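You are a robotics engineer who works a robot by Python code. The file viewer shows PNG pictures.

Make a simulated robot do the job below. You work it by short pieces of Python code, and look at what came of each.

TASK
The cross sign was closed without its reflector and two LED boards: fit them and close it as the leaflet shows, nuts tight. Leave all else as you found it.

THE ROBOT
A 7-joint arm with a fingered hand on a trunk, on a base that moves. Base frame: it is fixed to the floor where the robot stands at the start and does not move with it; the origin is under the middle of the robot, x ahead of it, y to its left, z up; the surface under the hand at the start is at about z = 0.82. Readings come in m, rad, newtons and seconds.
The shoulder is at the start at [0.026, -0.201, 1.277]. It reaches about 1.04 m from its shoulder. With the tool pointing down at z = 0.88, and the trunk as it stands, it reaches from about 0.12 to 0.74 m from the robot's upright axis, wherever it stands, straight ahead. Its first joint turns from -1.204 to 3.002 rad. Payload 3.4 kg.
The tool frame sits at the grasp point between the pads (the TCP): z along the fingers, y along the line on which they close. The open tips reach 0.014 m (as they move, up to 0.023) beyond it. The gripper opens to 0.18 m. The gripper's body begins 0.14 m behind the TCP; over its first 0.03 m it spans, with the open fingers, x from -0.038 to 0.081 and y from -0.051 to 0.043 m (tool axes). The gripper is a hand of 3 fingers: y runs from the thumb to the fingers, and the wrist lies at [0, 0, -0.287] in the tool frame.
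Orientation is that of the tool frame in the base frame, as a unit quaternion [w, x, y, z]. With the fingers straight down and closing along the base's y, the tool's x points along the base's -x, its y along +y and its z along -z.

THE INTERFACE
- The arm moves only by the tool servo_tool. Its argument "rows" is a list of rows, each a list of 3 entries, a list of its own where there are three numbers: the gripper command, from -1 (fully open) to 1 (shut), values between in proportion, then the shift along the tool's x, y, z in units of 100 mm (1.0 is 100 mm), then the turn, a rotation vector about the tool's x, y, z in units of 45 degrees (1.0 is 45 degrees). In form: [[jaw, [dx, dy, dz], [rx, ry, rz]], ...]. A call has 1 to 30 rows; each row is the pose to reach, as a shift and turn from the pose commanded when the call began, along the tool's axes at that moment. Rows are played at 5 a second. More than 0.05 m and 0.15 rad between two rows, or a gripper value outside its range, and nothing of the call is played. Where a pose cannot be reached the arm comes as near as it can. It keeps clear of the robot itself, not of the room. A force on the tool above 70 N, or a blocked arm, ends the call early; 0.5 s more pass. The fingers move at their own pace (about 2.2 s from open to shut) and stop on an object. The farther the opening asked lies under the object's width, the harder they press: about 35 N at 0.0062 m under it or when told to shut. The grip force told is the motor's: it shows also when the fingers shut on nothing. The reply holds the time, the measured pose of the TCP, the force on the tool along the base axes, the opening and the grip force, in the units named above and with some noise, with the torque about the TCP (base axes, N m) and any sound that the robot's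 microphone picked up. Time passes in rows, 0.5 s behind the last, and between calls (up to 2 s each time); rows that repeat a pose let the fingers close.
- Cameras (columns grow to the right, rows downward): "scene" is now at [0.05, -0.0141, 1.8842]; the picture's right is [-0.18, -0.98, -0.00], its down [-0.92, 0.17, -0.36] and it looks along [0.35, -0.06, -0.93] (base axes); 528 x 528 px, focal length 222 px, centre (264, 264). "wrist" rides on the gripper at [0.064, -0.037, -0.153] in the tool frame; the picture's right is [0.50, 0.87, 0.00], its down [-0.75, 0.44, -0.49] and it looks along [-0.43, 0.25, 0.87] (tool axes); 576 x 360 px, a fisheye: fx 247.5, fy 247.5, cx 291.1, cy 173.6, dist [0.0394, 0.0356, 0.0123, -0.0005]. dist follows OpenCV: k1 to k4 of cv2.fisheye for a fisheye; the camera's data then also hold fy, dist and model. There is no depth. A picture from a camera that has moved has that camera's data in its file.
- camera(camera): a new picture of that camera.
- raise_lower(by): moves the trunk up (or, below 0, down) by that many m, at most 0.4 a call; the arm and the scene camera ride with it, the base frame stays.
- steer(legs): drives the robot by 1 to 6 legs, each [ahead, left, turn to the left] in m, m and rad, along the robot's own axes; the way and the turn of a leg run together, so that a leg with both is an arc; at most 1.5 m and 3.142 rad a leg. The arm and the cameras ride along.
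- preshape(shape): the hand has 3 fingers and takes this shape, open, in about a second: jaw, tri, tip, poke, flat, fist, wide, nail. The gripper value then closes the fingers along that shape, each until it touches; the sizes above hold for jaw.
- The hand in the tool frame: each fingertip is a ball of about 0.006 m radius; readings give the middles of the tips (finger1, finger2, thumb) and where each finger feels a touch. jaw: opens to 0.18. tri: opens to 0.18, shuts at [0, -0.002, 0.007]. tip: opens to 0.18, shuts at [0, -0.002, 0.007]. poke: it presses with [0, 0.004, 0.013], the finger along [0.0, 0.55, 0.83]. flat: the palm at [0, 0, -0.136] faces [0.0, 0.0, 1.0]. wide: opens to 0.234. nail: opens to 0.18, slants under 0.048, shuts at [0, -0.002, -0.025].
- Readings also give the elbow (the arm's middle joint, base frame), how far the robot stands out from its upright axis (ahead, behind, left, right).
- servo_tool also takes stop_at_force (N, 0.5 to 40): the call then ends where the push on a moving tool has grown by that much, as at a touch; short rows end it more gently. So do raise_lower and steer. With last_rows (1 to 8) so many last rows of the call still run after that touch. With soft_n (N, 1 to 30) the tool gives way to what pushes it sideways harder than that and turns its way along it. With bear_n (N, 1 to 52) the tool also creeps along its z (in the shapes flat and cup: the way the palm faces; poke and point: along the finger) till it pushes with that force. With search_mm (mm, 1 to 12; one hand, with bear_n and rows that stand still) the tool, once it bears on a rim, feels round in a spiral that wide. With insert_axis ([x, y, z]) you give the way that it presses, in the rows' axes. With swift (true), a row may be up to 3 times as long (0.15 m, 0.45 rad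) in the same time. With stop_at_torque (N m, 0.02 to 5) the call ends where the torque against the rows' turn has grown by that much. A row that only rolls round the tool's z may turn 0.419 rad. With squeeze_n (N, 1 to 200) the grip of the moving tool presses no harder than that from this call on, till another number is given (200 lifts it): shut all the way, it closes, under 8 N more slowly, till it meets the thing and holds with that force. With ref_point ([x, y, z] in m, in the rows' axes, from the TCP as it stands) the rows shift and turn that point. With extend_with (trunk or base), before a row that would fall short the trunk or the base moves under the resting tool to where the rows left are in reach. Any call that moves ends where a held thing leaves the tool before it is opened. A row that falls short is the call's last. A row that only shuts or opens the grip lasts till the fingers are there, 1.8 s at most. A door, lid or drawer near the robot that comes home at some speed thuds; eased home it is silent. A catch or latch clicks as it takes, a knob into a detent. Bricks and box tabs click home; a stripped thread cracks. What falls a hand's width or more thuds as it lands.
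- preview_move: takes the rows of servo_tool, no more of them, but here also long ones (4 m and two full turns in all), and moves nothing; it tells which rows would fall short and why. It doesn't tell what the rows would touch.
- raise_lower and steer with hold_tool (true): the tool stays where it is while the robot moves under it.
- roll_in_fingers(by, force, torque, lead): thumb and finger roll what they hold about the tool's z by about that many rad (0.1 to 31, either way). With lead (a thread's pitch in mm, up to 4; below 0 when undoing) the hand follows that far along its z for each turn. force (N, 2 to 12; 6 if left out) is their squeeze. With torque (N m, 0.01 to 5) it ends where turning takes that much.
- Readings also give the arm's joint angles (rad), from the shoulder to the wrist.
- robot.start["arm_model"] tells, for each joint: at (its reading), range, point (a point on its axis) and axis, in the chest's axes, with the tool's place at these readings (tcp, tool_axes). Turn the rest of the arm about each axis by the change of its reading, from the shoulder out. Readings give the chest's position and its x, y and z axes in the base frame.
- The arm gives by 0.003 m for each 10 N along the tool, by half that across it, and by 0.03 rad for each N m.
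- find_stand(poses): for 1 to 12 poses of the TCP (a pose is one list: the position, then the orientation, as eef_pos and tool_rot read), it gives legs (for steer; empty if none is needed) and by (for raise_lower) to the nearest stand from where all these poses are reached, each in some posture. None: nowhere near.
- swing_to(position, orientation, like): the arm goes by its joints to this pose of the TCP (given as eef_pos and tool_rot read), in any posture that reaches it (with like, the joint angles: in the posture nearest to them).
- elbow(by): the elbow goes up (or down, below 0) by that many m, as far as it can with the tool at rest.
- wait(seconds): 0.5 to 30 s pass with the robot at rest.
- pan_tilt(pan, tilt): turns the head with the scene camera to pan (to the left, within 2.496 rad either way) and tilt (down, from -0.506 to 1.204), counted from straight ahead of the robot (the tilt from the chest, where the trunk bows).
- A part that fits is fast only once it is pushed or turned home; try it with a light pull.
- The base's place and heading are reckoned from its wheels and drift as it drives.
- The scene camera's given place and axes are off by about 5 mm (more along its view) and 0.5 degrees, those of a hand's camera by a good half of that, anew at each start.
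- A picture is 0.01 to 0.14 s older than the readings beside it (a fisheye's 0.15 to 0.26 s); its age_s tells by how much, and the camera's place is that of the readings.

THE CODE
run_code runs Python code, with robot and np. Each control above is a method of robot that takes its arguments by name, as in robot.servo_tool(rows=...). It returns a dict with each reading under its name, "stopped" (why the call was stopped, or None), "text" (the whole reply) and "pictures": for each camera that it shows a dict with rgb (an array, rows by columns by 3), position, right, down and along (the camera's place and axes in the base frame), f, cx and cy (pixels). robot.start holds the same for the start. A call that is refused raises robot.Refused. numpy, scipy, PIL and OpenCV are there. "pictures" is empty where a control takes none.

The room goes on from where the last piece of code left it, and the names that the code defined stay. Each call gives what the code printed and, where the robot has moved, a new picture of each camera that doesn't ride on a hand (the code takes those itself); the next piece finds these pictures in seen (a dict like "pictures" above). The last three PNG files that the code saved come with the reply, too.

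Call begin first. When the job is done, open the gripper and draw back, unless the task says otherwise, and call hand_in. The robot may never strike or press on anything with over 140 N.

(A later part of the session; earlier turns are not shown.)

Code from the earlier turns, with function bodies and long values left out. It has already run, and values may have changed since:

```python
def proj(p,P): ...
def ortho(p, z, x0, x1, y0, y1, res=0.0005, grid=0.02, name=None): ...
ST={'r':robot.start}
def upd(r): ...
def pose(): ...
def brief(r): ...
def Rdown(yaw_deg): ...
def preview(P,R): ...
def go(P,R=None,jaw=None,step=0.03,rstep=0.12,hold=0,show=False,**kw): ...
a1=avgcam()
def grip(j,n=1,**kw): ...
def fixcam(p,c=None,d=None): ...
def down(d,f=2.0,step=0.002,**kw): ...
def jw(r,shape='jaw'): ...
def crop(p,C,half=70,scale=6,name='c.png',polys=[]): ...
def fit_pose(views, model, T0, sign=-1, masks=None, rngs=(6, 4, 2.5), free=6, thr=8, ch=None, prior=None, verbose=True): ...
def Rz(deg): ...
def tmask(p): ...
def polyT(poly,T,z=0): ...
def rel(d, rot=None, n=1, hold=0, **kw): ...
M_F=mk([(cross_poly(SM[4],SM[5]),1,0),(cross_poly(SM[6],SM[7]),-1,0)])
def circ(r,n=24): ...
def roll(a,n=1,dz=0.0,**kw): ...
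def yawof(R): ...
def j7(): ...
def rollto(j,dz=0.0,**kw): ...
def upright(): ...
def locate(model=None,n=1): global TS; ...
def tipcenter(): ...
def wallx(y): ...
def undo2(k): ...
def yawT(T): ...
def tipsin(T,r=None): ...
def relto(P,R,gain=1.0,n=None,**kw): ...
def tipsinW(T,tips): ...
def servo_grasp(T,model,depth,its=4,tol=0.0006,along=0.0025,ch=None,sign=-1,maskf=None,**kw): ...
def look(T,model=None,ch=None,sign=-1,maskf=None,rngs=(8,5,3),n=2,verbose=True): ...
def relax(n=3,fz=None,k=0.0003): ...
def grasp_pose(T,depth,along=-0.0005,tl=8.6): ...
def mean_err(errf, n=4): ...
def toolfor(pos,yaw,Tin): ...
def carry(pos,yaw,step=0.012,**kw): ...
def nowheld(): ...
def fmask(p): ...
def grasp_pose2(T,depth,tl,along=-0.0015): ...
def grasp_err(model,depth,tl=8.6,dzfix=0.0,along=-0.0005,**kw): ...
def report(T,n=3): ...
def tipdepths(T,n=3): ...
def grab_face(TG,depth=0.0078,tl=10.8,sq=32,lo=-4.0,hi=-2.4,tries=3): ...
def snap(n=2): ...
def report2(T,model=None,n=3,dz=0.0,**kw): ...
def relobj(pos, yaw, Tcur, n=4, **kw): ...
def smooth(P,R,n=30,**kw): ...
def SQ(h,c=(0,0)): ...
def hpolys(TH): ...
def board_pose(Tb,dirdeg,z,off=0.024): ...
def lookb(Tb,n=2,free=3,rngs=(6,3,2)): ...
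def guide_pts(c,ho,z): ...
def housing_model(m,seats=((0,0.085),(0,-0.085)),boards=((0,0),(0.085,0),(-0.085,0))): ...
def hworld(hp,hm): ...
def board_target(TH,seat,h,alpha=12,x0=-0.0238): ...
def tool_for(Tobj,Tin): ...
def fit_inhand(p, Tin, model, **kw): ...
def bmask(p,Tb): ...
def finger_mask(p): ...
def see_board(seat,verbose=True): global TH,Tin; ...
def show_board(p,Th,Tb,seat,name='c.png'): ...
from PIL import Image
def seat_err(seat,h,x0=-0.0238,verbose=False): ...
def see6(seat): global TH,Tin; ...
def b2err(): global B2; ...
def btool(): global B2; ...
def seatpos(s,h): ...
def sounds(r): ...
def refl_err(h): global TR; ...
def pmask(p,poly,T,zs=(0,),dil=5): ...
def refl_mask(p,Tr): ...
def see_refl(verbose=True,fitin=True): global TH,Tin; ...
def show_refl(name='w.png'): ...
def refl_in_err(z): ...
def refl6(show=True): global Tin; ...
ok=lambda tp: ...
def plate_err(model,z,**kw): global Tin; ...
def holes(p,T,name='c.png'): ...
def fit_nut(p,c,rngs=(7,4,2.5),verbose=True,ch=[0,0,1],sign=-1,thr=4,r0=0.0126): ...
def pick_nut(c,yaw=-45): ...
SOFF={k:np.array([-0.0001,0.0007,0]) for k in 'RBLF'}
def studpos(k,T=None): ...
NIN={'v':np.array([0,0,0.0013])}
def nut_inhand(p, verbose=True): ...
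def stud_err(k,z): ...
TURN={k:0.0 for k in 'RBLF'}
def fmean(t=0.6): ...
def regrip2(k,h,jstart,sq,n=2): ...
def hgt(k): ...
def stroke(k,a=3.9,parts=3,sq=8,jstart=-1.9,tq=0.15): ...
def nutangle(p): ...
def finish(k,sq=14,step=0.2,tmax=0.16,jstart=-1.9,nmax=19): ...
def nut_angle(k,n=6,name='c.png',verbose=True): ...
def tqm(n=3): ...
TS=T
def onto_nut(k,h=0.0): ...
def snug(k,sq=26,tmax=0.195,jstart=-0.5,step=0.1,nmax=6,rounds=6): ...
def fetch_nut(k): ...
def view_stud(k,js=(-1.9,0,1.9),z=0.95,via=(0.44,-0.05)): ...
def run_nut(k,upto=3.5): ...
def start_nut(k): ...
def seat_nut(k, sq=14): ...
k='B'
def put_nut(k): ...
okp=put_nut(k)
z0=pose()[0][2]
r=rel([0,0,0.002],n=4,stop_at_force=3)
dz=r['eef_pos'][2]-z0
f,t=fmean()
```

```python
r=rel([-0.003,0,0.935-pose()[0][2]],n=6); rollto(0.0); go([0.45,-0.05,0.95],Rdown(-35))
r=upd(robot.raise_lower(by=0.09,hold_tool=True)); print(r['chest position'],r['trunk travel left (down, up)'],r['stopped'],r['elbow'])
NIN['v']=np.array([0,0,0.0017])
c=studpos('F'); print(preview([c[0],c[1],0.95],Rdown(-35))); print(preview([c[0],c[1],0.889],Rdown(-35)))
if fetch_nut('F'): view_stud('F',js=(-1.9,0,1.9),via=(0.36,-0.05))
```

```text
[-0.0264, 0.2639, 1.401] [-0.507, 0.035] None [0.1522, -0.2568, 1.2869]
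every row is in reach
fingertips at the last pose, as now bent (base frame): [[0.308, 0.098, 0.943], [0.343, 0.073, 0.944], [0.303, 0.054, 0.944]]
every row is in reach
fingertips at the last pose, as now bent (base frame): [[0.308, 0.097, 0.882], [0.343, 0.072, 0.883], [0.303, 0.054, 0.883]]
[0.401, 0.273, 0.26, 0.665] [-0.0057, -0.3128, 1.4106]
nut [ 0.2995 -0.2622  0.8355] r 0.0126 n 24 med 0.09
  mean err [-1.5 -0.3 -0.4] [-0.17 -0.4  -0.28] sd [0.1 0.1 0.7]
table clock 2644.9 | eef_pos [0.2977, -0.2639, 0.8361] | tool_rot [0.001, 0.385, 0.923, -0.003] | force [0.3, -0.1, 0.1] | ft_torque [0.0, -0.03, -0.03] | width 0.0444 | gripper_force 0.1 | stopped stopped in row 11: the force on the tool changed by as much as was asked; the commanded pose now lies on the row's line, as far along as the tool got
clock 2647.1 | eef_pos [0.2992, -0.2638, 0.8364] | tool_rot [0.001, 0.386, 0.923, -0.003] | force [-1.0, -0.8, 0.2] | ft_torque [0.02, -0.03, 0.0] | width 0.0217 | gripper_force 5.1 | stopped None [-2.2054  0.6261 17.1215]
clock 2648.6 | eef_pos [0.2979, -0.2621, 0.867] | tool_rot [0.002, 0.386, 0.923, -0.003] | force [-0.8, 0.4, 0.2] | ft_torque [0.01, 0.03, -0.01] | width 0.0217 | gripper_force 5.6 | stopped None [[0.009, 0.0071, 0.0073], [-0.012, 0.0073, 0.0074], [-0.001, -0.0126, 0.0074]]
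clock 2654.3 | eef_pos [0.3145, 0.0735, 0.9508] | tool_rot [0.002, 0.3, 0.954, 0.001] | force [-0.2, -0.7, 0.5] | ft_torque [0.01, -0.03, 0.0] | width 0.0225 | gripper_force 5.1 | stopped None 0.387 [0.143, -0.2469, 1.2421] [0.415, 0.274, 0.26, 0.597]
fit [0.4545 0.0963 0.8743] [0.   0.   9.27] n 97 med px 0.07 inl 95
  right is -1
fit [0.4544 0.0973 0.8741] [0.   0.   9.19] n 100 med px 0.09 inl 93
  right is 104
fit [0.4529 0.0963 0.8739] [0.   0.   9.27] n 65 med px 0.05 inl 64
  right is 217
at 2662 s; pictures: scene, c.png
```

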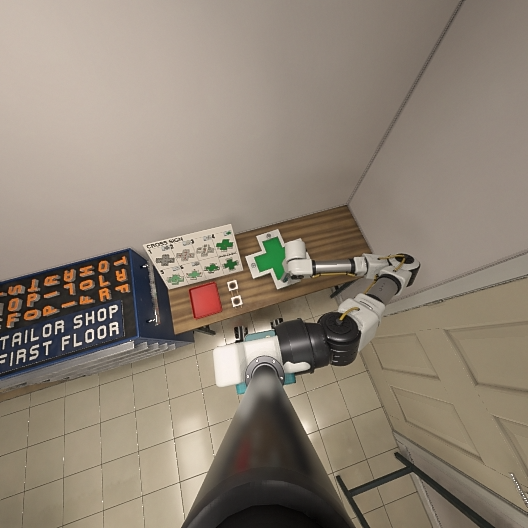

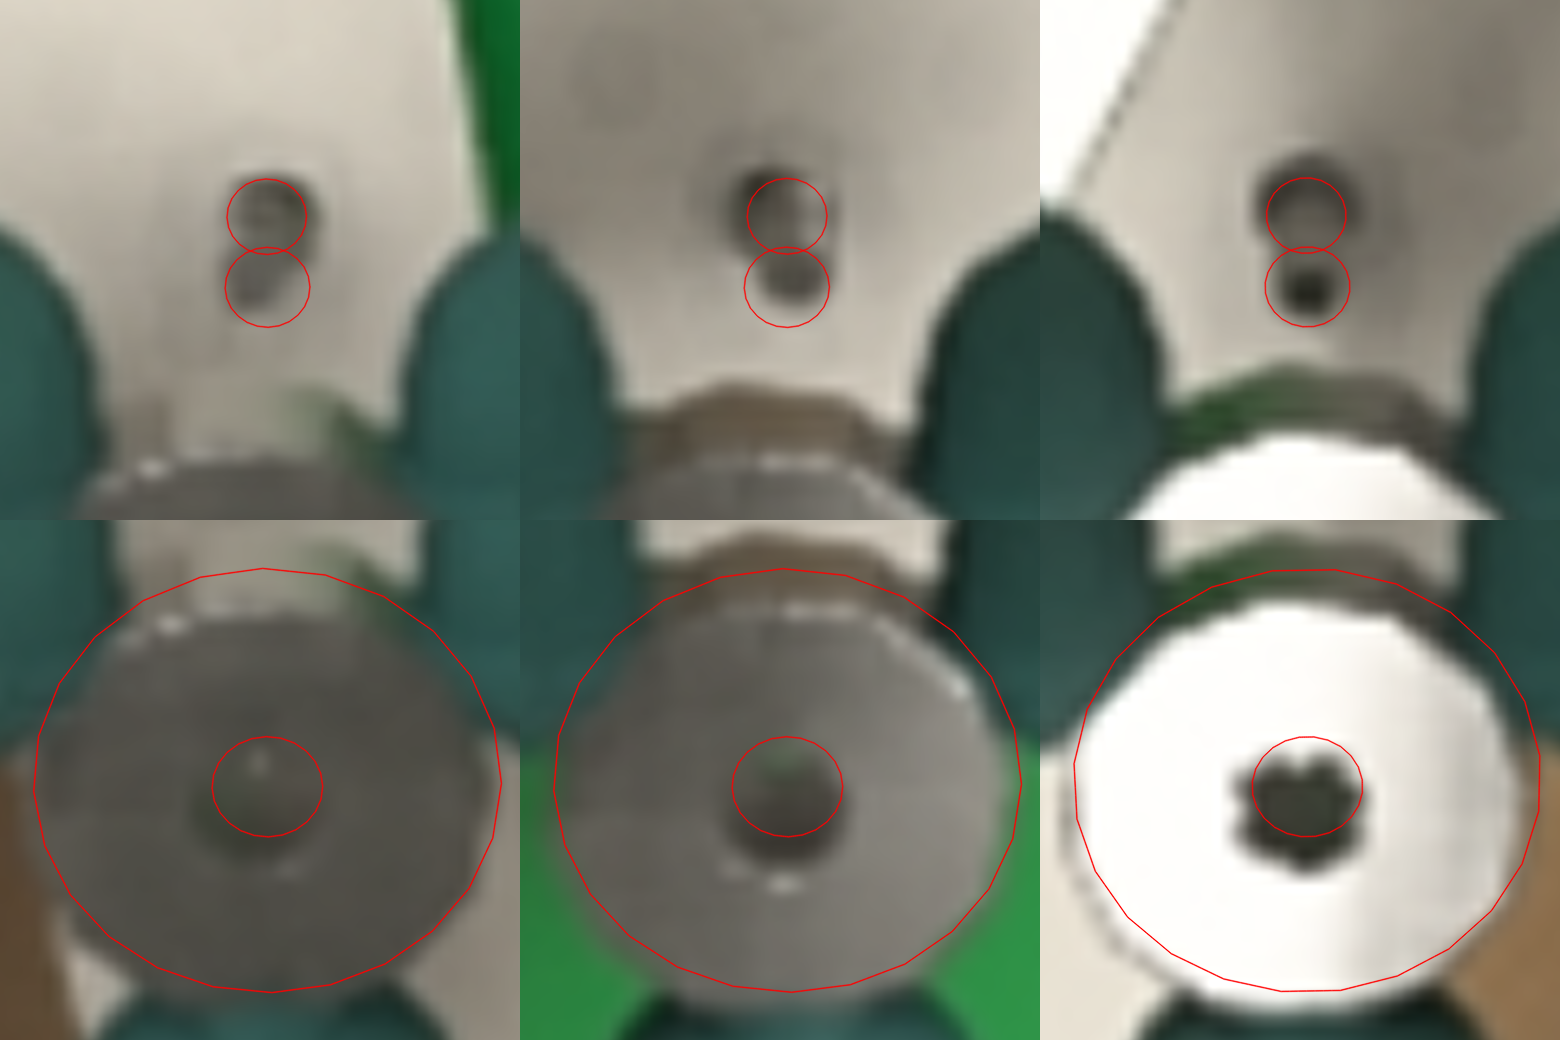

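```python
k='F'; SOFF['F']=np.array([-0.0007,0.00115,0]); NIN['v']=np.array([-0.0013,0.0003,0.0015])
okp=put_nut(k); print(okp)
def pulltest():
    for i in range(2):
        z0=pose()[0][2]; r=rel([0,0,0.002],n=4,stop_at_force=3); dz=r['eef_pos'][2]-z0; f,t=fmean(); print('pull',dz,f,r['stopped'])
        if f[2]<-2.5 or r['stopped']: return True
    return False
if okp:
    TURN[k]=0.0
    if regrip2(k,0.004,-1.9,8):
        c_=start_nut(k)
        if not c_ and TURN[k]>0.55: c_=pulltest()
        print('caught',c_)
print(ST['r']['elbow'],TURN,ST['r']['joint angles'])
```

```text
mean err [ 0.9 -1.9 -3.7] [-0.05  0.23 -0.  ] sd [0.2 0.2 0.3]
clock 2673.6 | eef_pos [0.3144, 0.0715, 0.8938] | tool_rot [-0.002, 0.746, -0.666, 0.0] | force [-0.1, -0.6, 1.3] | ft_torque [-0.01, 0.01, -0.01] | width 0.0223 | gripper_force 5.7 | stopped stopped in row 21: the force on the tool changed by as much as was asked; the commanded pose now lies on the row's line, as far along as the tool got []
height over frame 0.019452802926801516 [-0.0005  0.0014 -0.0195]
True
F err [-0.7 -0.2  1. ] w 0.0237 f [1.2, -0.4, -0.7] z 0.8933 sign [0.4539 0.0957 0.8743] 9.3
   0.19 f [-0.2, -1.8, 2.1] tz 0.04 w 0.0235 z 0.8912  
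   0.39 f [-0.7, -0.1, 2.7] tz 0.04 w 0.0234 z 0.8910  
   0.57 f [0.8, 2.4, 2.7] tz -0.01 w 0.0216 z 0.8910  
pull 1.5 [0.4, 2.0, -2.6] False
caught True
[0.0886, -0.211, 1.1547] {'R': 4.3512961441324185, 'B': 4.3038679710910355, 'L': 4.271718672586473, 'F': 0.5742310346755584} [0.318, 0.873, -0.937, 2.351, 0.761, -1.723, 1.71]
at 2687 s; pictures: scene, c0.png, c.png
```

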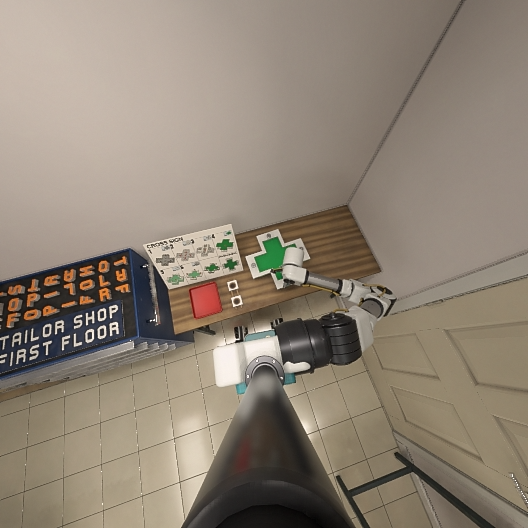

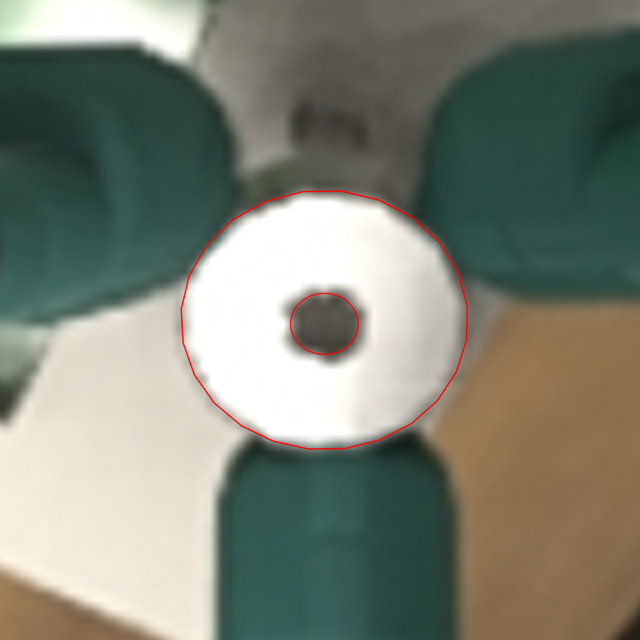

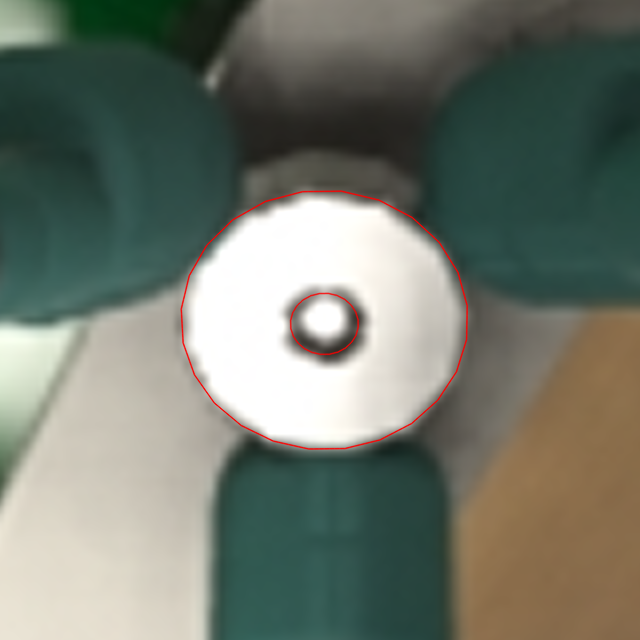

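```python
TURN[k]=0.6
def run_nut(k,upto=3.5,zel=1.13):
    while TURN[k]<upto:
        if ST['r']['elbow'][2]<zel:
            grip(jw(0.0245),2); r=upd(robot.elbow(by=0.06)); print('elbow',r['elbow'])
        if not stroke(k): return False
    return True
if run_nut(k,3.4,zel=1.2):
    grip(jw(0.0245),2); r=upd(robot.elbow(by=0.04))
    if seat_nut(k): print(snug(k))
print(ST['r']['elbow'],TURN,ST['r']['joint angles'])
```

```text
elbow [0.1309, -0.2363, 1.2142]
F err [-0.  -0.   0.4] w 0.0218 f [-0.1, 1.0, -0.2] z 0.8925 sign [0.4537 0.0956 0.874 ] 9.3
   0.80 f [0.4, 0.0, -0.9] tz 0.03 w 0.0217 z 0.8906  
   0.99 f [1.5, 1.1, 0.0] tz 0.02 w 0.0214 z 0.8904  
   1.19 f [1.9, -0.6, 0.4] tz 0.02 w 0.0214 z 0.8902  
elbow [0.1531, -0.245, 1.2471]
F err [ 0.4 -0.5  0. ] w 0.0226 f [-0.7, 0.4, 0.1] z 0.8924 sign [0.4537 0.0961 0.8749] 9.4
   1.38 f [0.8, 3.5, -0.2] tz 0.00 w 0.0224 z 0.8913  
   1.58 f [3.1, 0.3, 0.4] tz 0.02 w 0.0224 z 0.8912  
   1.78 f [0.6, -2.2, 0.1] tz 0.02 w 0.0225 z 0.8912  
F err [ 0.2  0.4 -0.6] w 0.0212 f [0.3, 0.1, 0.3] z 0.8931 sign [0.4535 0.0971 0.8745] 9.4
   1.98 f [-1.4, 2.1, 0.0] tz 0.03 w 0.0210 z 0.8930  
   2.17 f [1.1, 2.4, 0.2] tz -0.01 w 0.0206 z 0.8918  
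   2.37 f [2.5, 0.1, 0.1] tz 0.02 w 0.0215 z 0.8923  
F err [-0.3 -0.2 -0.9] w 0.0218 f [-1.4, -0.4, 0.4] z 0.8919 sign [0.4522 0.0962 0.8748] 9.3
   2.57 f [1.4, 2.2, 0.3] tz 0.01 w 0.0222 z 0.8923  
   2.77 f [2.9, 0.9, 0.2] tz 0.04 w 0.0225 z 0.8910  
   2.96 f [0.8, -2.3, -0.1] tz 0.04 w 0.0223 z 0.8924  
F err [ 0.4 -0.3 -0.2] w 0.0236 f [-0.9, 0.1, 0.1] z 0.8897 sign [0.455  0.0964 0.8753] 9.3
   3.16 f [0.0, 2.3, 0.4] tz -0.01 w 0.0227 z 0.8899  
   3.36 f [2.1, -0.4, -0.4] tz 0.03 w 0.0229 z 0.8894  
   3.55 f [1.0, 0.4, 0.5] tz 0.05 w 0.0242 z 0.8892  
F err [ 0.5  0.1 -0.5] w 0.0219 f [-0.2, 1.3, -0.4] z 0.8903 sign [0.4531 0.0961 0.8737] 9.2
   3.602 tz 0.033 f [0.5 1.  0.4] w 0.0220  
   3.651 tz 0.020 f [1.4 1.6 0.2] w 0.0220  
   3.699 tz 0.027 f [2.7 2.1 0.8] w 0.0220  
   3.748 tz 0.010 f [0.1 0.8 0.6] w 0.0218  
   3.797 tz 0.060 f [ 3.7 -2.  -0.8] w 0.0228  
   3.846 tz 0.013 f [ 1.1 -0.9 -0.6] w 0.0220  
   3.893 tz 0.033 f [ 0. -1.  0.] w 0.0221  
   3.941 tz 0.050 f [-0.1 -1.7  1.3] w 0.0220  
   3.990 tz 0.023 f [-0.1 -1.6  1.1] w 0.0224  
   4.039 tz 0.040 f [ 0.3 -1.4  0. ] w 0.0225  
   4.088 tz 0.083 f [-0.6 -1.   0.4] w 0.0220  
   4.136 tz 0.130 f [-2.5 -0.8  1.1] w 0.0225  
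F err [0.1 0.3 0.2] w 0.0167 f [5.1, -1.2, -0.6] z 0.8862 sign [0.4535 0.0967 0.8753] 9.1
False
[0.1613, -0.2461, 1.2631] {'R': 4.3512961441324185, 'B': 4.3038679710910355, 'L': 4.271718672586473, 'F': 4.1357862157295475} [0.909, 1.035, -1.632, 2.353, 0.874, -1.386, -0.408]
at 2783 s; pictures: scene
```

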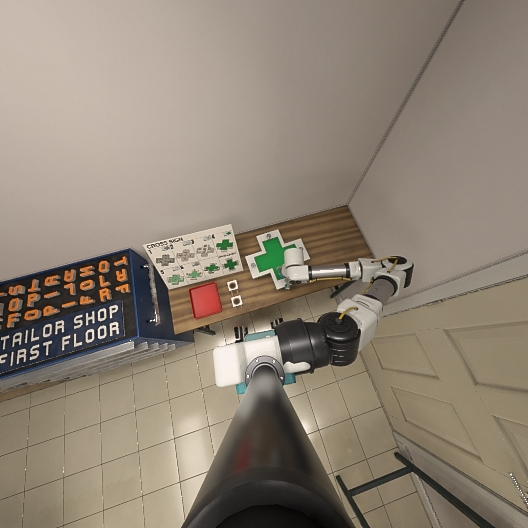

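```python
r=rel([0,0,0.002],n=1); print(brief(r))
print(snug(k,jstart=-0.25))
print(ST['r']['elbow'],TURN)
```

```text
clock 2784.0 | eef_pos [0.315, 0.0743, 0.8907] | tool_rot [0.001, -0.115, 0.993, 0.002] | force [1.0, -0.2, -0.6] | ft_torque [0.02, 0.0, -0.02] | width 0.0392 | gripper_force 0.0 | stopped None
F err [ 0.2 -0.4  0.1] w 0.0205 f [2.5, -1.2, 0.6] z 0.8887 sign [0.4535 0.0966 0.8738] 8.9
   4.150 tz 0.117 f [ 6.1 -1.7  0.2] w 0.0208  
F err [-0.   0.1  0.6] w 0.0169 f [2.1, -1.5, 0.4] z 0.8885 sign [0.4529 0.0969 0.8741] 8.9
False
[0.1565, -0.2418, 1.2582] {'R': 4.3512961441324185, 'B': 4.3038679710910355, 'L': 4.271718672586473, 'F': 4.149951005664726}
at 2800 s; pictures: scene
```

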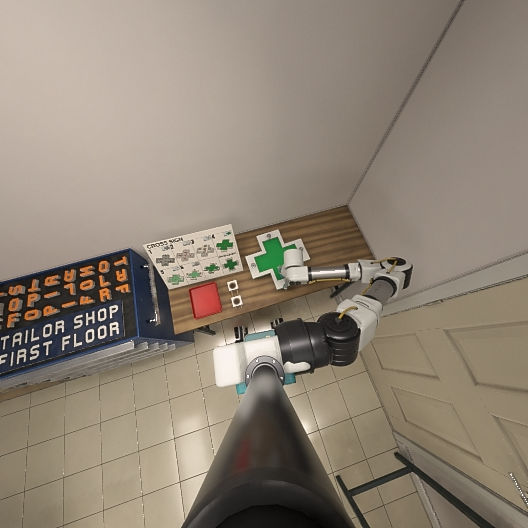

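```python
p=locate(n=3); cn=studpos(k)+[0,0,0.014]; print(p['R'].T@(cn-p['tcp'])*1000,ST['r']['fingertips'],yawof(p['R']))
im0=crop(p,cn,half=45,scale=8,name=None,polys=[polyT(circ(0.0127),(cn,np.eye(3))),polyT(circ(0.003),(cn,np.eye(3)),0.0025)])
r=grip(1.0,4,squeeze_n=12); print(brief(r),r['fingertips'],r['touch'])
p=locate(n=3); cn=studpos(k)+[0,0,0.014]; print(p['R'].T@(cn-p['tcp'])*1000,ST['r']['fingertips'],ST['r']['force'])
im1=crop(p,cn,half=45,scale=8,name=None,polys=[polyT(circ(0.0127),(cn,np.eye(3))),polyT(circ(0.003),(cn,np.eye(3)),0.0025)])
Image.fromarray(np.hstack([im0,im1])).save('c.png')
```

```text
[0.0208 0.6452 0.3205] [[0.0208, 0.0133, 0.0068], [-0.0205, 0.0129, 0.0066], [0.0004, -0.0238, 0.0064]] 3.9414589954815162
clock 2804.2 | eef_pos [0.3147, 0.0742, 0.888] | tool_rot [0.001, -0.034, 0.999, -0.001] | force [1.7, -1.9, 0.4] | ft_torque [0.02, -0.04, -0.01] | width 0.0167 | gripper_force 9.5 | stopped None [[0.0107, 0.0062, 0.0071], [-0.0115, 0.0043, 0.0063], [0.0001, -0.012, 0.0061]] [[0.0106, 0.0072, 0.0063], [-0.0103, 0.0052, 0.0059], [0.0006, -0.0109, 0.006]]
[0.4894 1.0131 0.18  ] [[0.0107, 0.0062, 0.0071], [-0.0115, 0.0043, 0.0063], [0.0001, -0.012, 0.0061]] [1.3, -0.6, -0.1]
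at 2805 s; pictures: scene, c.png
```

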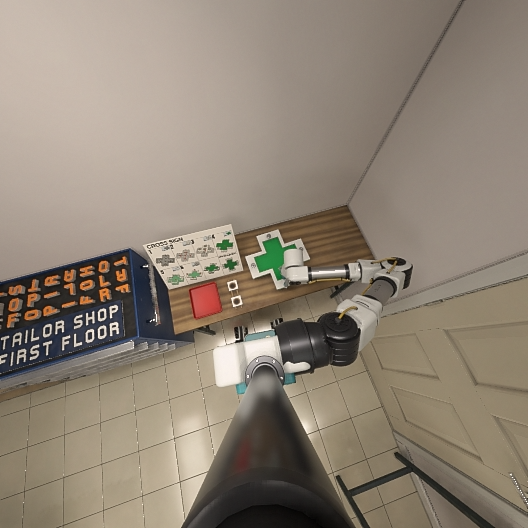

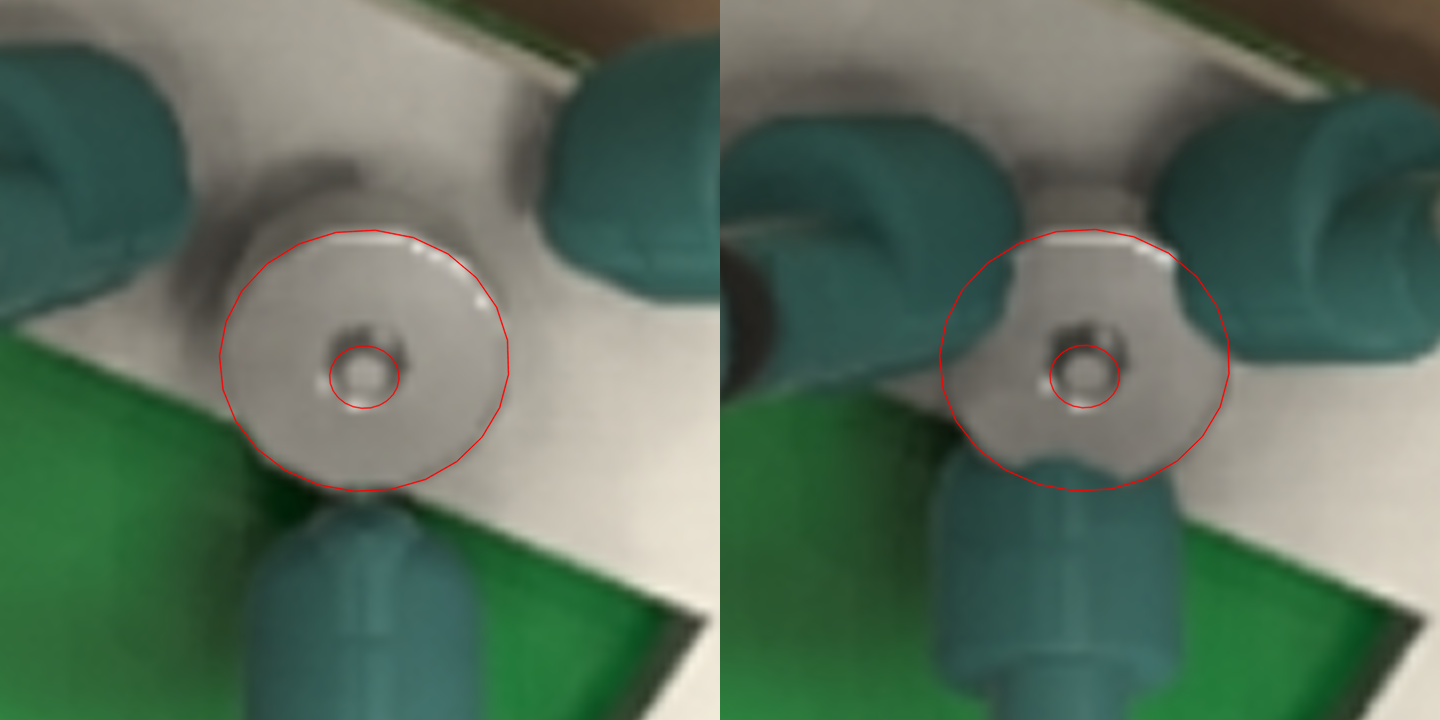

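```python
r=grip(jw(0.0245),3); print(brief(r))
ok_=regrip2(k,0.0,0.3,6); print(ST['r']['fingertips'])
for sq_ in (6,10,16,24):
    r=grip(1.0,3,squeeze_n=sq_); print(sq_,r['width'],r['gripper_force'],r['force'],(tipcenter()*1000).round(1),r['touch'])
    if r['width']<0.0185: break
p=locate(n=3); cn=studpos(k)+[0,0,0.014]
crop(p,cn,half=45,scale=8,polys=[polyT(circ(0.0127),(cn,np.eye(3))),polyT(circ(0.003),(cn,np.eye(3)),0.0025)])
```

```text
clock 2806.3 | eef_pos [0.3139, 0.0764, 0.8884] | tool_rot [0.001, -0.034, 0.999, -0.001] | force [-0.1, 0.3, -0.1] | ft_torque [0.02, 0.06, 0.0] | width 0.037 | gripper_force 0.1 | stopped None
F err [ 0.1 -0.1  0.4] w 0.0219 f [1.0, 0.3, 0.9] z 0.8886 sign [0.4533 0.0971 0.8752] 8.8
[[0.0142, 0.0091, 0.0067], [-0.0143, 0.0077, 0.0065], [0.0002, -0.0159, 0.006]]
6 0.0216 6.2 [-0.7, -0.3, 0.6] [ 0.3  0.4 16.3] [[0.0125, 0.0061, 0.0075], [-0.0106, 0.0053, 0.0075], [0.0005, -0.0123, 0.0071]]
10 0.0212 10.3 [0.1, 0.1, 0.4] [ 0.1  0.3 16.2] [[0.0105, 0.0063, 0.0068], [-0.0105, 0.0049, 0.007], [0.0002, -0.0135, 0.0069]]
16 0.0213 15.9 [-0.9, -0.6, -0.9] [-0.1  0.1 16. ] [[0.0114, 0.006, 0.006], [-0.0102, 0.0071, 0.008], [-0.0002, -0.0124, 0.0069]]
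24 0.022 24.2 [0.9, 0.7, -2.0] [ 0.5  0.5 15.4] [[0.011, 0.0058, 0.0055], [-0.0117, 0.0064, 0.0075], [0.0002, -0.0119, 0.0061]]
at 2816 s; pictures: scene, c.png
```

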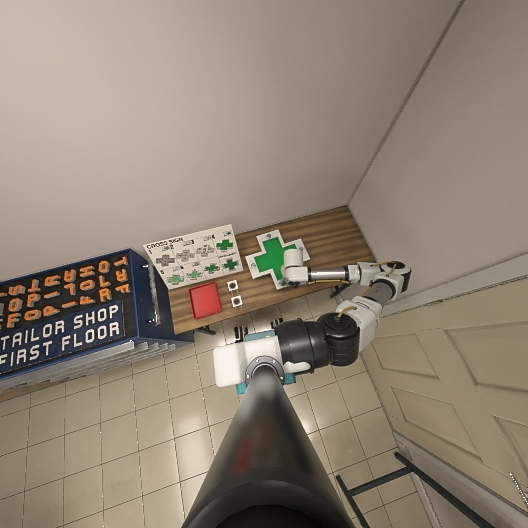

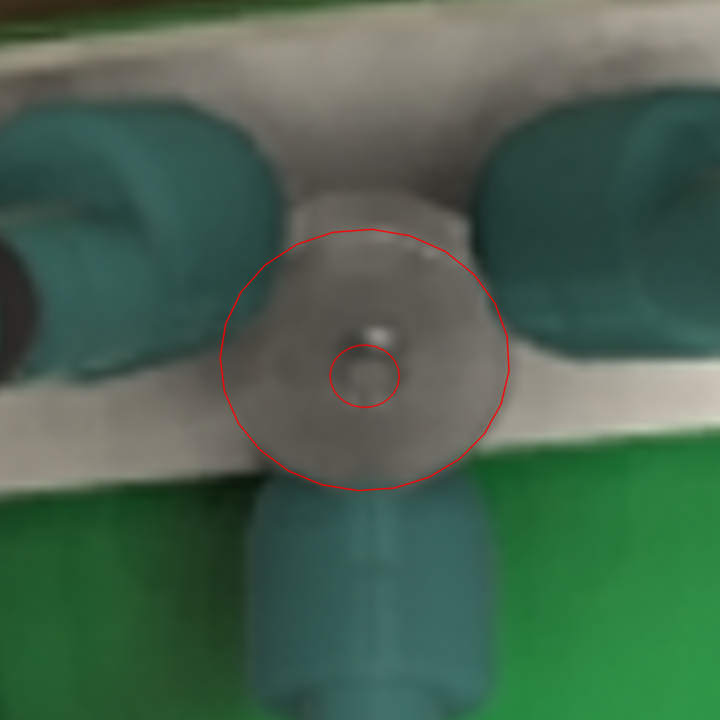

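```python
def firm(k,jstart,sq=25):
    if not regrip2(k,0.0,jstart,6): return False
    for s_ in (14,sq):
        r=grip(1.0,3,squeeze_n=s_)
    print('   firm w',r['width'],r['gripper_force'],r['force'])
    return r['width']>0.0185
def turn_tight(k,tmax=0.2,step=0.1,nmax=6):
    w0=ST['r']['width']
    for q in range(nmax):
        y0=j7(); r=roll(step,2,soft_n=1.5)
        t1=r['ft_torque'][2]; snd=sounds(r); f,t=fmean(0.5); t=(t[2]*2+t1)/3; TURN[k]+=(j7()-y0)/(2*np.pi); w=ST['r']['width']
        print('   %.3f tz %.3f f %s w %.4f %s %s'%(TURN[k],t,f,w,r['stopped'] or '',snd or ''))
        if t>tmax: grip(jw(0.0245),2); return True
        if snd: grip(jw(0.0245),2); return None
        if r['stopped'] or w<w0-0.002 or np.hypot(f[0],f[1])>5.5: break
    grip(jw(0.0245),2); return False
def snug2(k,tmax=0.2,j0=-0.4):
    for it in range(5):
        if firm(k,j0+0.23*it):
            res=turn_tight(k,tmax)
            if res or res is None: return res
        else: grip(jw(0.0245),2)
    return False
res=turn_tight(k)
if res is False: res=snug2(k)
print(res,TURN)
```

```text
4.165 tz 0.060 f [ 2.6  0.2 -2.5] w 0.0221  
   4.179 tz 0.140 f [ 2.3 -1.  -0.3] w 0.0225  
   4.194 tz 0.170 f [ 0.5 -0.3 -0.5] w 0.0228  
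   4.209 tz 0.207 f [ 0.4 -0.4 -0.5] w 0.0228  
True {'R': 4.3512961441324185, 'B': 4.3038679710910355, 'L': 4.271718672586473, 'F': 4.209315799438003}
at 2824 s; pictures: scene
```

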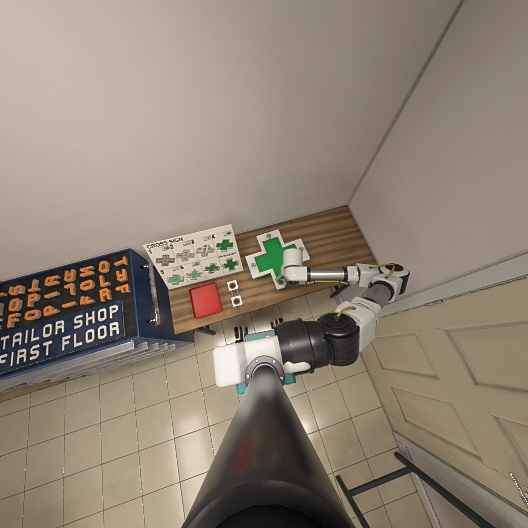

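```python
r=rel([0,0,0.94-pose()[0][2]],n=6); rollto(0.0); go([0.45,-0.03,0.95],Rdown(-35))
r=upd(robot.raise_lower(by=-0.09,hold_tool=True)); print(r['chest position'],r['stopped'],r['elbow'])
SOFF['R']=np.array([-0.0006,0.0011,0])
for k in 'RLB':
    s=studpos(k); go([s[0],s[1],0.94],Rdown(-30),step=0.025)
    r=onto_nut(k); print(k,brief(r))
    if r['stopped'] and r['eef_pos'][2]>0.892: print('blocked'); break
    res=snug2(k,tmax=0.205); print(k,res)
    r=rel([0,0,0.94-pose()[0][2]],n=6); rollto(0.0)
    if not res: break
print(TS[0],yawT(TS))
```

```text
[-0.0243, 0.2645, 1.3118] None [0.1695, -0.2633, 1.2364]
R clock 2837.7 | eef_pos [0.4747, -0.0411, 0.8926] | tool_rot [0.0, 0.258, 0.966, 0.002] | force [0.3, 0.2, 0.2] | ft_torque [0.0, 0.01, -0.01] | width 0.0356 | gripper_force 0.1 | stopped None
R err [-0.3  0.1 -0.2] w 0.0195 f [-2.0, -0.7, 0.7] z 0.8894 sign [0.4537 0.0972 0.875 ] 8.8
   firm w 0.0196 24.4 [-1.9, -2.1, 0.3]
   4.365 tz 0.093 f [-1.8 -1.8  0.3] w 0.0194  
   4.381 tz 0.190 f [-2.9  0.2 -0.3] w 0.0198  
   4.397 tz 0.230 f [-1.5  0.2 -0.2] w 0.0199  
R True
L clock 2861.3 | eef_pos [0.4312, 0.2365, 0.8911] | tool_rot [0.0, 0.258, 0.966, 0.002] | force [0.3, 0.9, -0.3] | ft_torque [-0.02, 0.0, -0.01] | width 0.0375 | gripper_force 0.0 | stopped None
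L err [ 0.3  0.2 -0.5] w 0.0224 f [0.7, -0.7, -0.7] z 0.8897 sign [0.4542 0.0973 0.876 ] 8.9
   firm w 0.0217 25.0 [-0.9, -2.3, 0.1]
   4.287 tz 0.040 f [-1.  -1.4  1.6] w 0.0220  
   4.300 tz 0.123 f [-0.7 -1.8 -0.1] w 0.0219  
   4.315 tz 0.197 f [-2.  -0.9 -0.2] w 0.0215  
   4.332 tz 0.247 f [-3.2 -0.9  0.5] w 0.0216  
L True
B clock 2885.9 | eef_pos [0.59, 0.1177, 0.8916] | tool_rot [0.002, 0.26, 0.966, 0.0] | force [-0.4, -0.5, 1.0] | ft_torque [0.01, 0.01, -0.02] | width 0.0376 | gripper_force 0.1 | stopped None
B err [-0.6  0.2 -0.3] w 0.0204 f [0.4, -2.1, 0.0] z 0.8895 sign [0.4529 0.0975 0.8741] 8.9
   firm w 0.0211 25.1 [2.9, -2.0, 0.3]
   4.318 tz 0.103 f [ 2.  -1.8  0.8] w 0.0212  
   4.332 tz 0.240 f [ 1.4 -2.2  0.3] w 0.0208  
B True
[0.4529 0.0975 0.8741] 8.91597730005875
at 2899 s; pictures: scene
```

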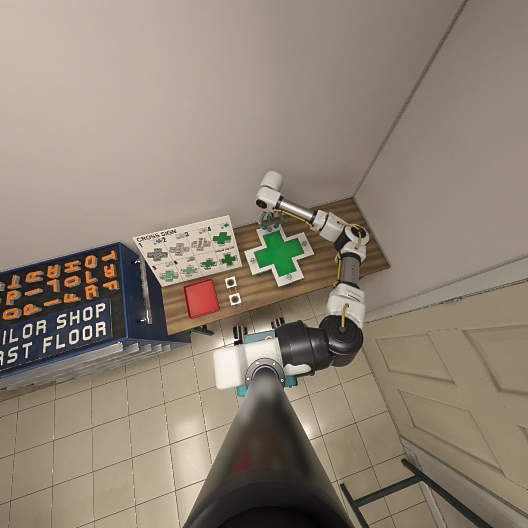

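```python
go([0.45,-0.03,0.95],Rdown(-35))
r=upd(robot.raise_lower(by=0.09,hold_tool=True)); print(r['chest position'],r['stopped'],r['elbow'])
k='F'; s=studpos(k); go([s[0],s[1],0.94],Rdown(-30),step=0.025)
r=onto_nut(k); print(k,brief(r))
if not (r['stopped'] and r['eef_pos'][2]>0.892): print(snug2(k,tmax=0.205,j0=0.1))
r=rel([0,0,0.95-pose()[0][2]],n=6); rollto(0.0)
go([0.47,0.09,0.99],Rdown(-22)); upd(robot.preshape(shape='jaw')); grip(-1,8)
p=snap(4); T=fit_pose([p],M_F,TS,masks=tmask(p),free=6,rngs=(5,3,2))
Image.fromarray(p['rgb']).resize((1728,1080),Image.LANCZOS).save('w.png')
```

```text
[-0.0261, 0.2643, 1.4023] None [0.1679, -0.2536, 1.2885]
F clock 2910.8 | eef_pos [0.3125, 0.0772, 0.8901] | tool_rot [0.001, 0.259, 0.966, -0.001] | force [-0.9, -0.1, -0.3] | ft_torque [-0.03, -0.01, 0.0] | width 0.0374 | gripper_force 0.1 | stopped None
F err [0.4 0.  0.1] w 0.0215 f [1.3, -0.9, 0.0] z 0.8888 sign [0.4532 0.0966 0.8744] 8.8
   firm w 0.021 24.9 [2.0, -3.6, -0.1]
   4.225 tz 0.093 f [ 2.  -3.9 -1.2] w 0.0209  
   4.239 tz 0.010 f [-4.1  0.7  0.1] w 0.0211  
   4.254 tz 0.170 f [-1.4  2.1  0.5] w 0.0210  
   4.268 tz 0.207 f [-2.5  2.5  0.3] w 0.0216  
True
fit [0.457  0.0913 0.8746] [-0.07  0.12 11.59] n 112 med px 0.10 inl 106
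at 2935 s; pictures: scene, w.png
```

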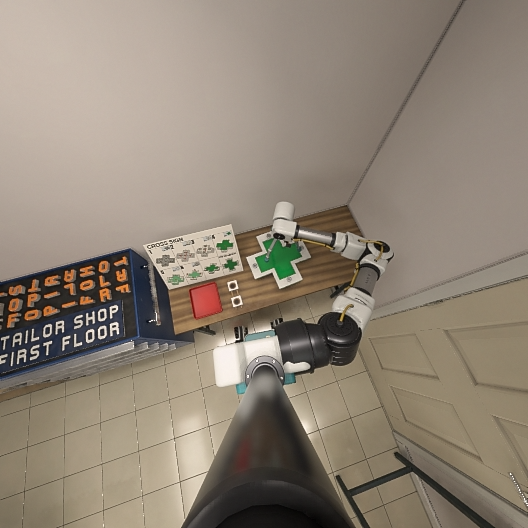

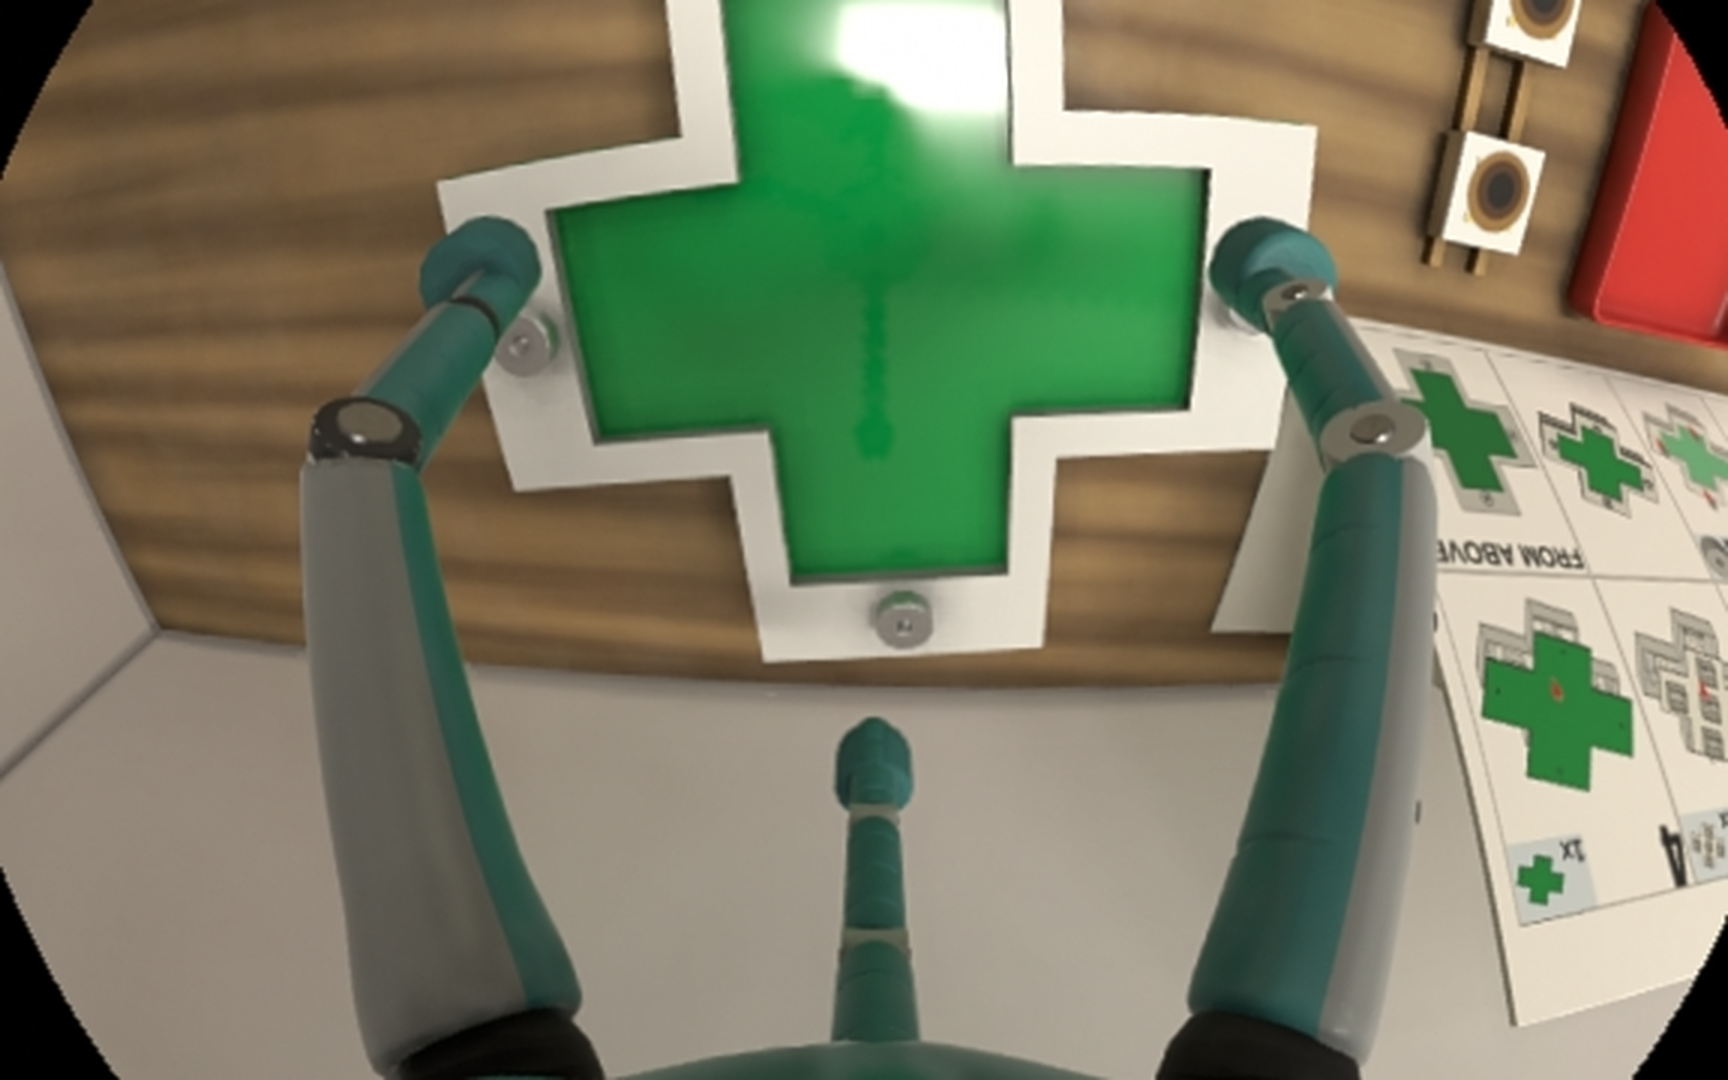

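```python
TS=(T[0],Rz(yawT(T))); FV=[p]
for yaw in (-112,68):
    go([0.455,0.09,0.99],Rdown(yaw if yaw<0 else -22),rstep=0.14)
    if yaw>0: go([0.455,0.09,0.99],Rdown(yaw),rstep=0.14)
    FV.append(snap(4))
go([0.40,0.06,1.0],Rdown(68),rstep=0.14); FV.append(snap(4))
TS=fit_pose(FV,M_F,TS,masks=[tmask(v) for v in FV],free=6,rngs=(4,2.5))
rows_=[]
for k in 'BLFR':
    rows_.append(np.hstack([crop(v,studpos(k)+[0,0,0.01],half=20,scale=7,name=None) if (lambda u:20<u[0]<556 and 20<u[1]<340)(proj(fixcam(v),studpos(k)+[0,0,0.01])) else np.zeros((280,280,3),np.uint8) for v in FV]))
Image.fromarray(np.vstack(rows_)).save('n.png')
o=[ortho(fixcam(v),0.835,0.18,0.50,0.26,0.66,res=0.0006,grid=0.04) for v in (a1,FV[2])]
Image.fromarray(np.hstack(o)).save('o.png')
Image.fromarray(FV[2]['rgb']).resize((1152,720),Image.LANCZOS).save('w.png')
```

```text
fit [0.4561 0.0909 0.8742] [ 0.13  0.12 11.61] n 463 med px 0.24 inl 340
at 2946 s; pictures: scene, n.png, o.png, w.png
```

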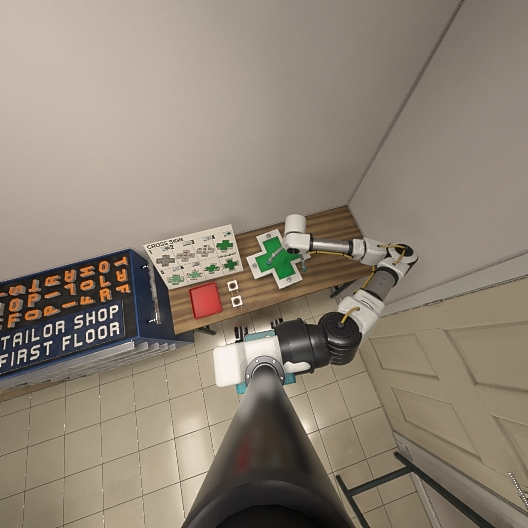

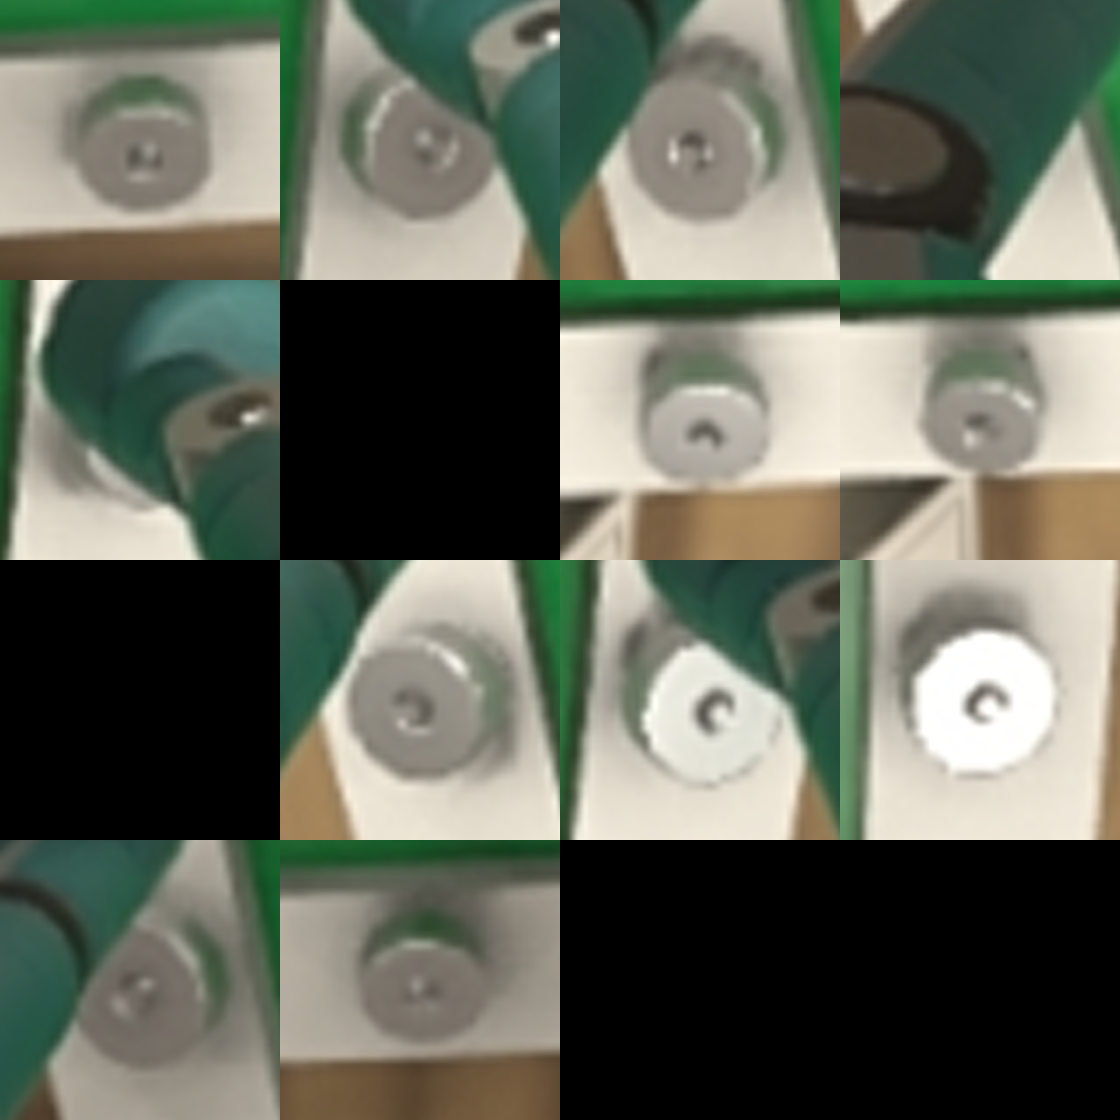

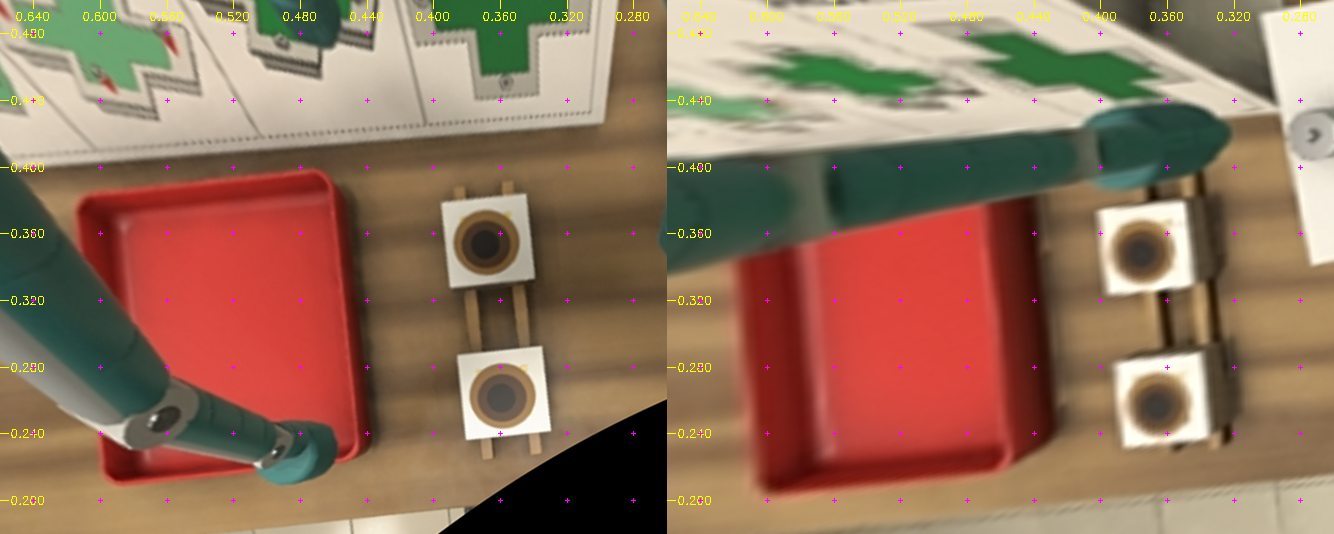

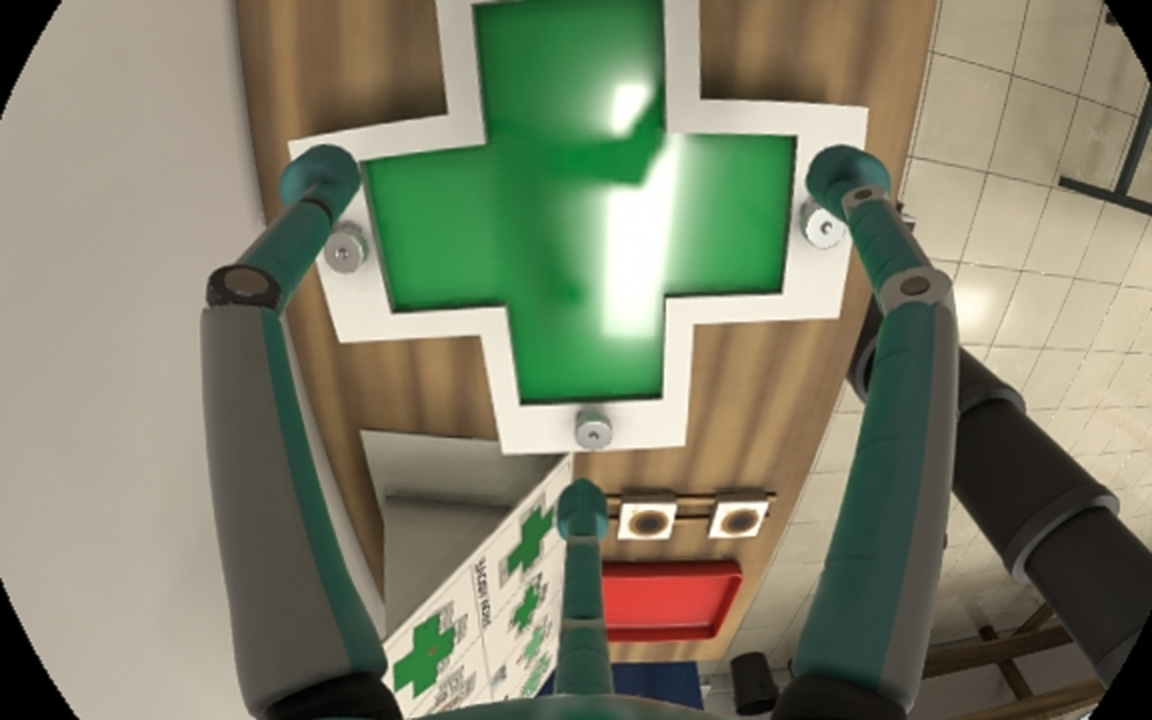

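```python
go([0.40,0.03,1.05],Rdown(-10),rstep=0.14)
print(preview([0.33,-0.16,1.10],Rdown(-30)))
r=go([0.33,-0.16,1.10],Rdown(-30),step=0.025); r=upd(robot.wait(seconds=2)); print(brief(r),r['elbow'],r['stands out'])
sc=robot.camera(camera='scene'); sc=sc['pictures']['scene'] if 'pictures' in sc else sc
Image.fromarray(sc['rgb'][185:345,130:400]).resize((1350,800),Image.LANCZOS).save('s.png')
```

```text
every row is in reach
fingertips at the last pose, as now bent (base frame): [[0.282, -0.077, 1.094], [0.425, -0.16, 1.093], [0.281, -0.243, 1.094]]
clock 2953.3 | eef_pos [0.3293, -0.1576, 1.1008] | tool_rot [0.0, 0.26, 0.966, 0.002] | force [1.0, -0.2, 0.5] | ft_torque [0.01, -0.02, -0.01] | width 0.1795 | gripper_force 0.0 | stopped None [-0.0015, -0.3161, 1.4127] [0.463, 0.274, 0.26, 0.669]
at 2953 s; pictures: scene, s.png
```

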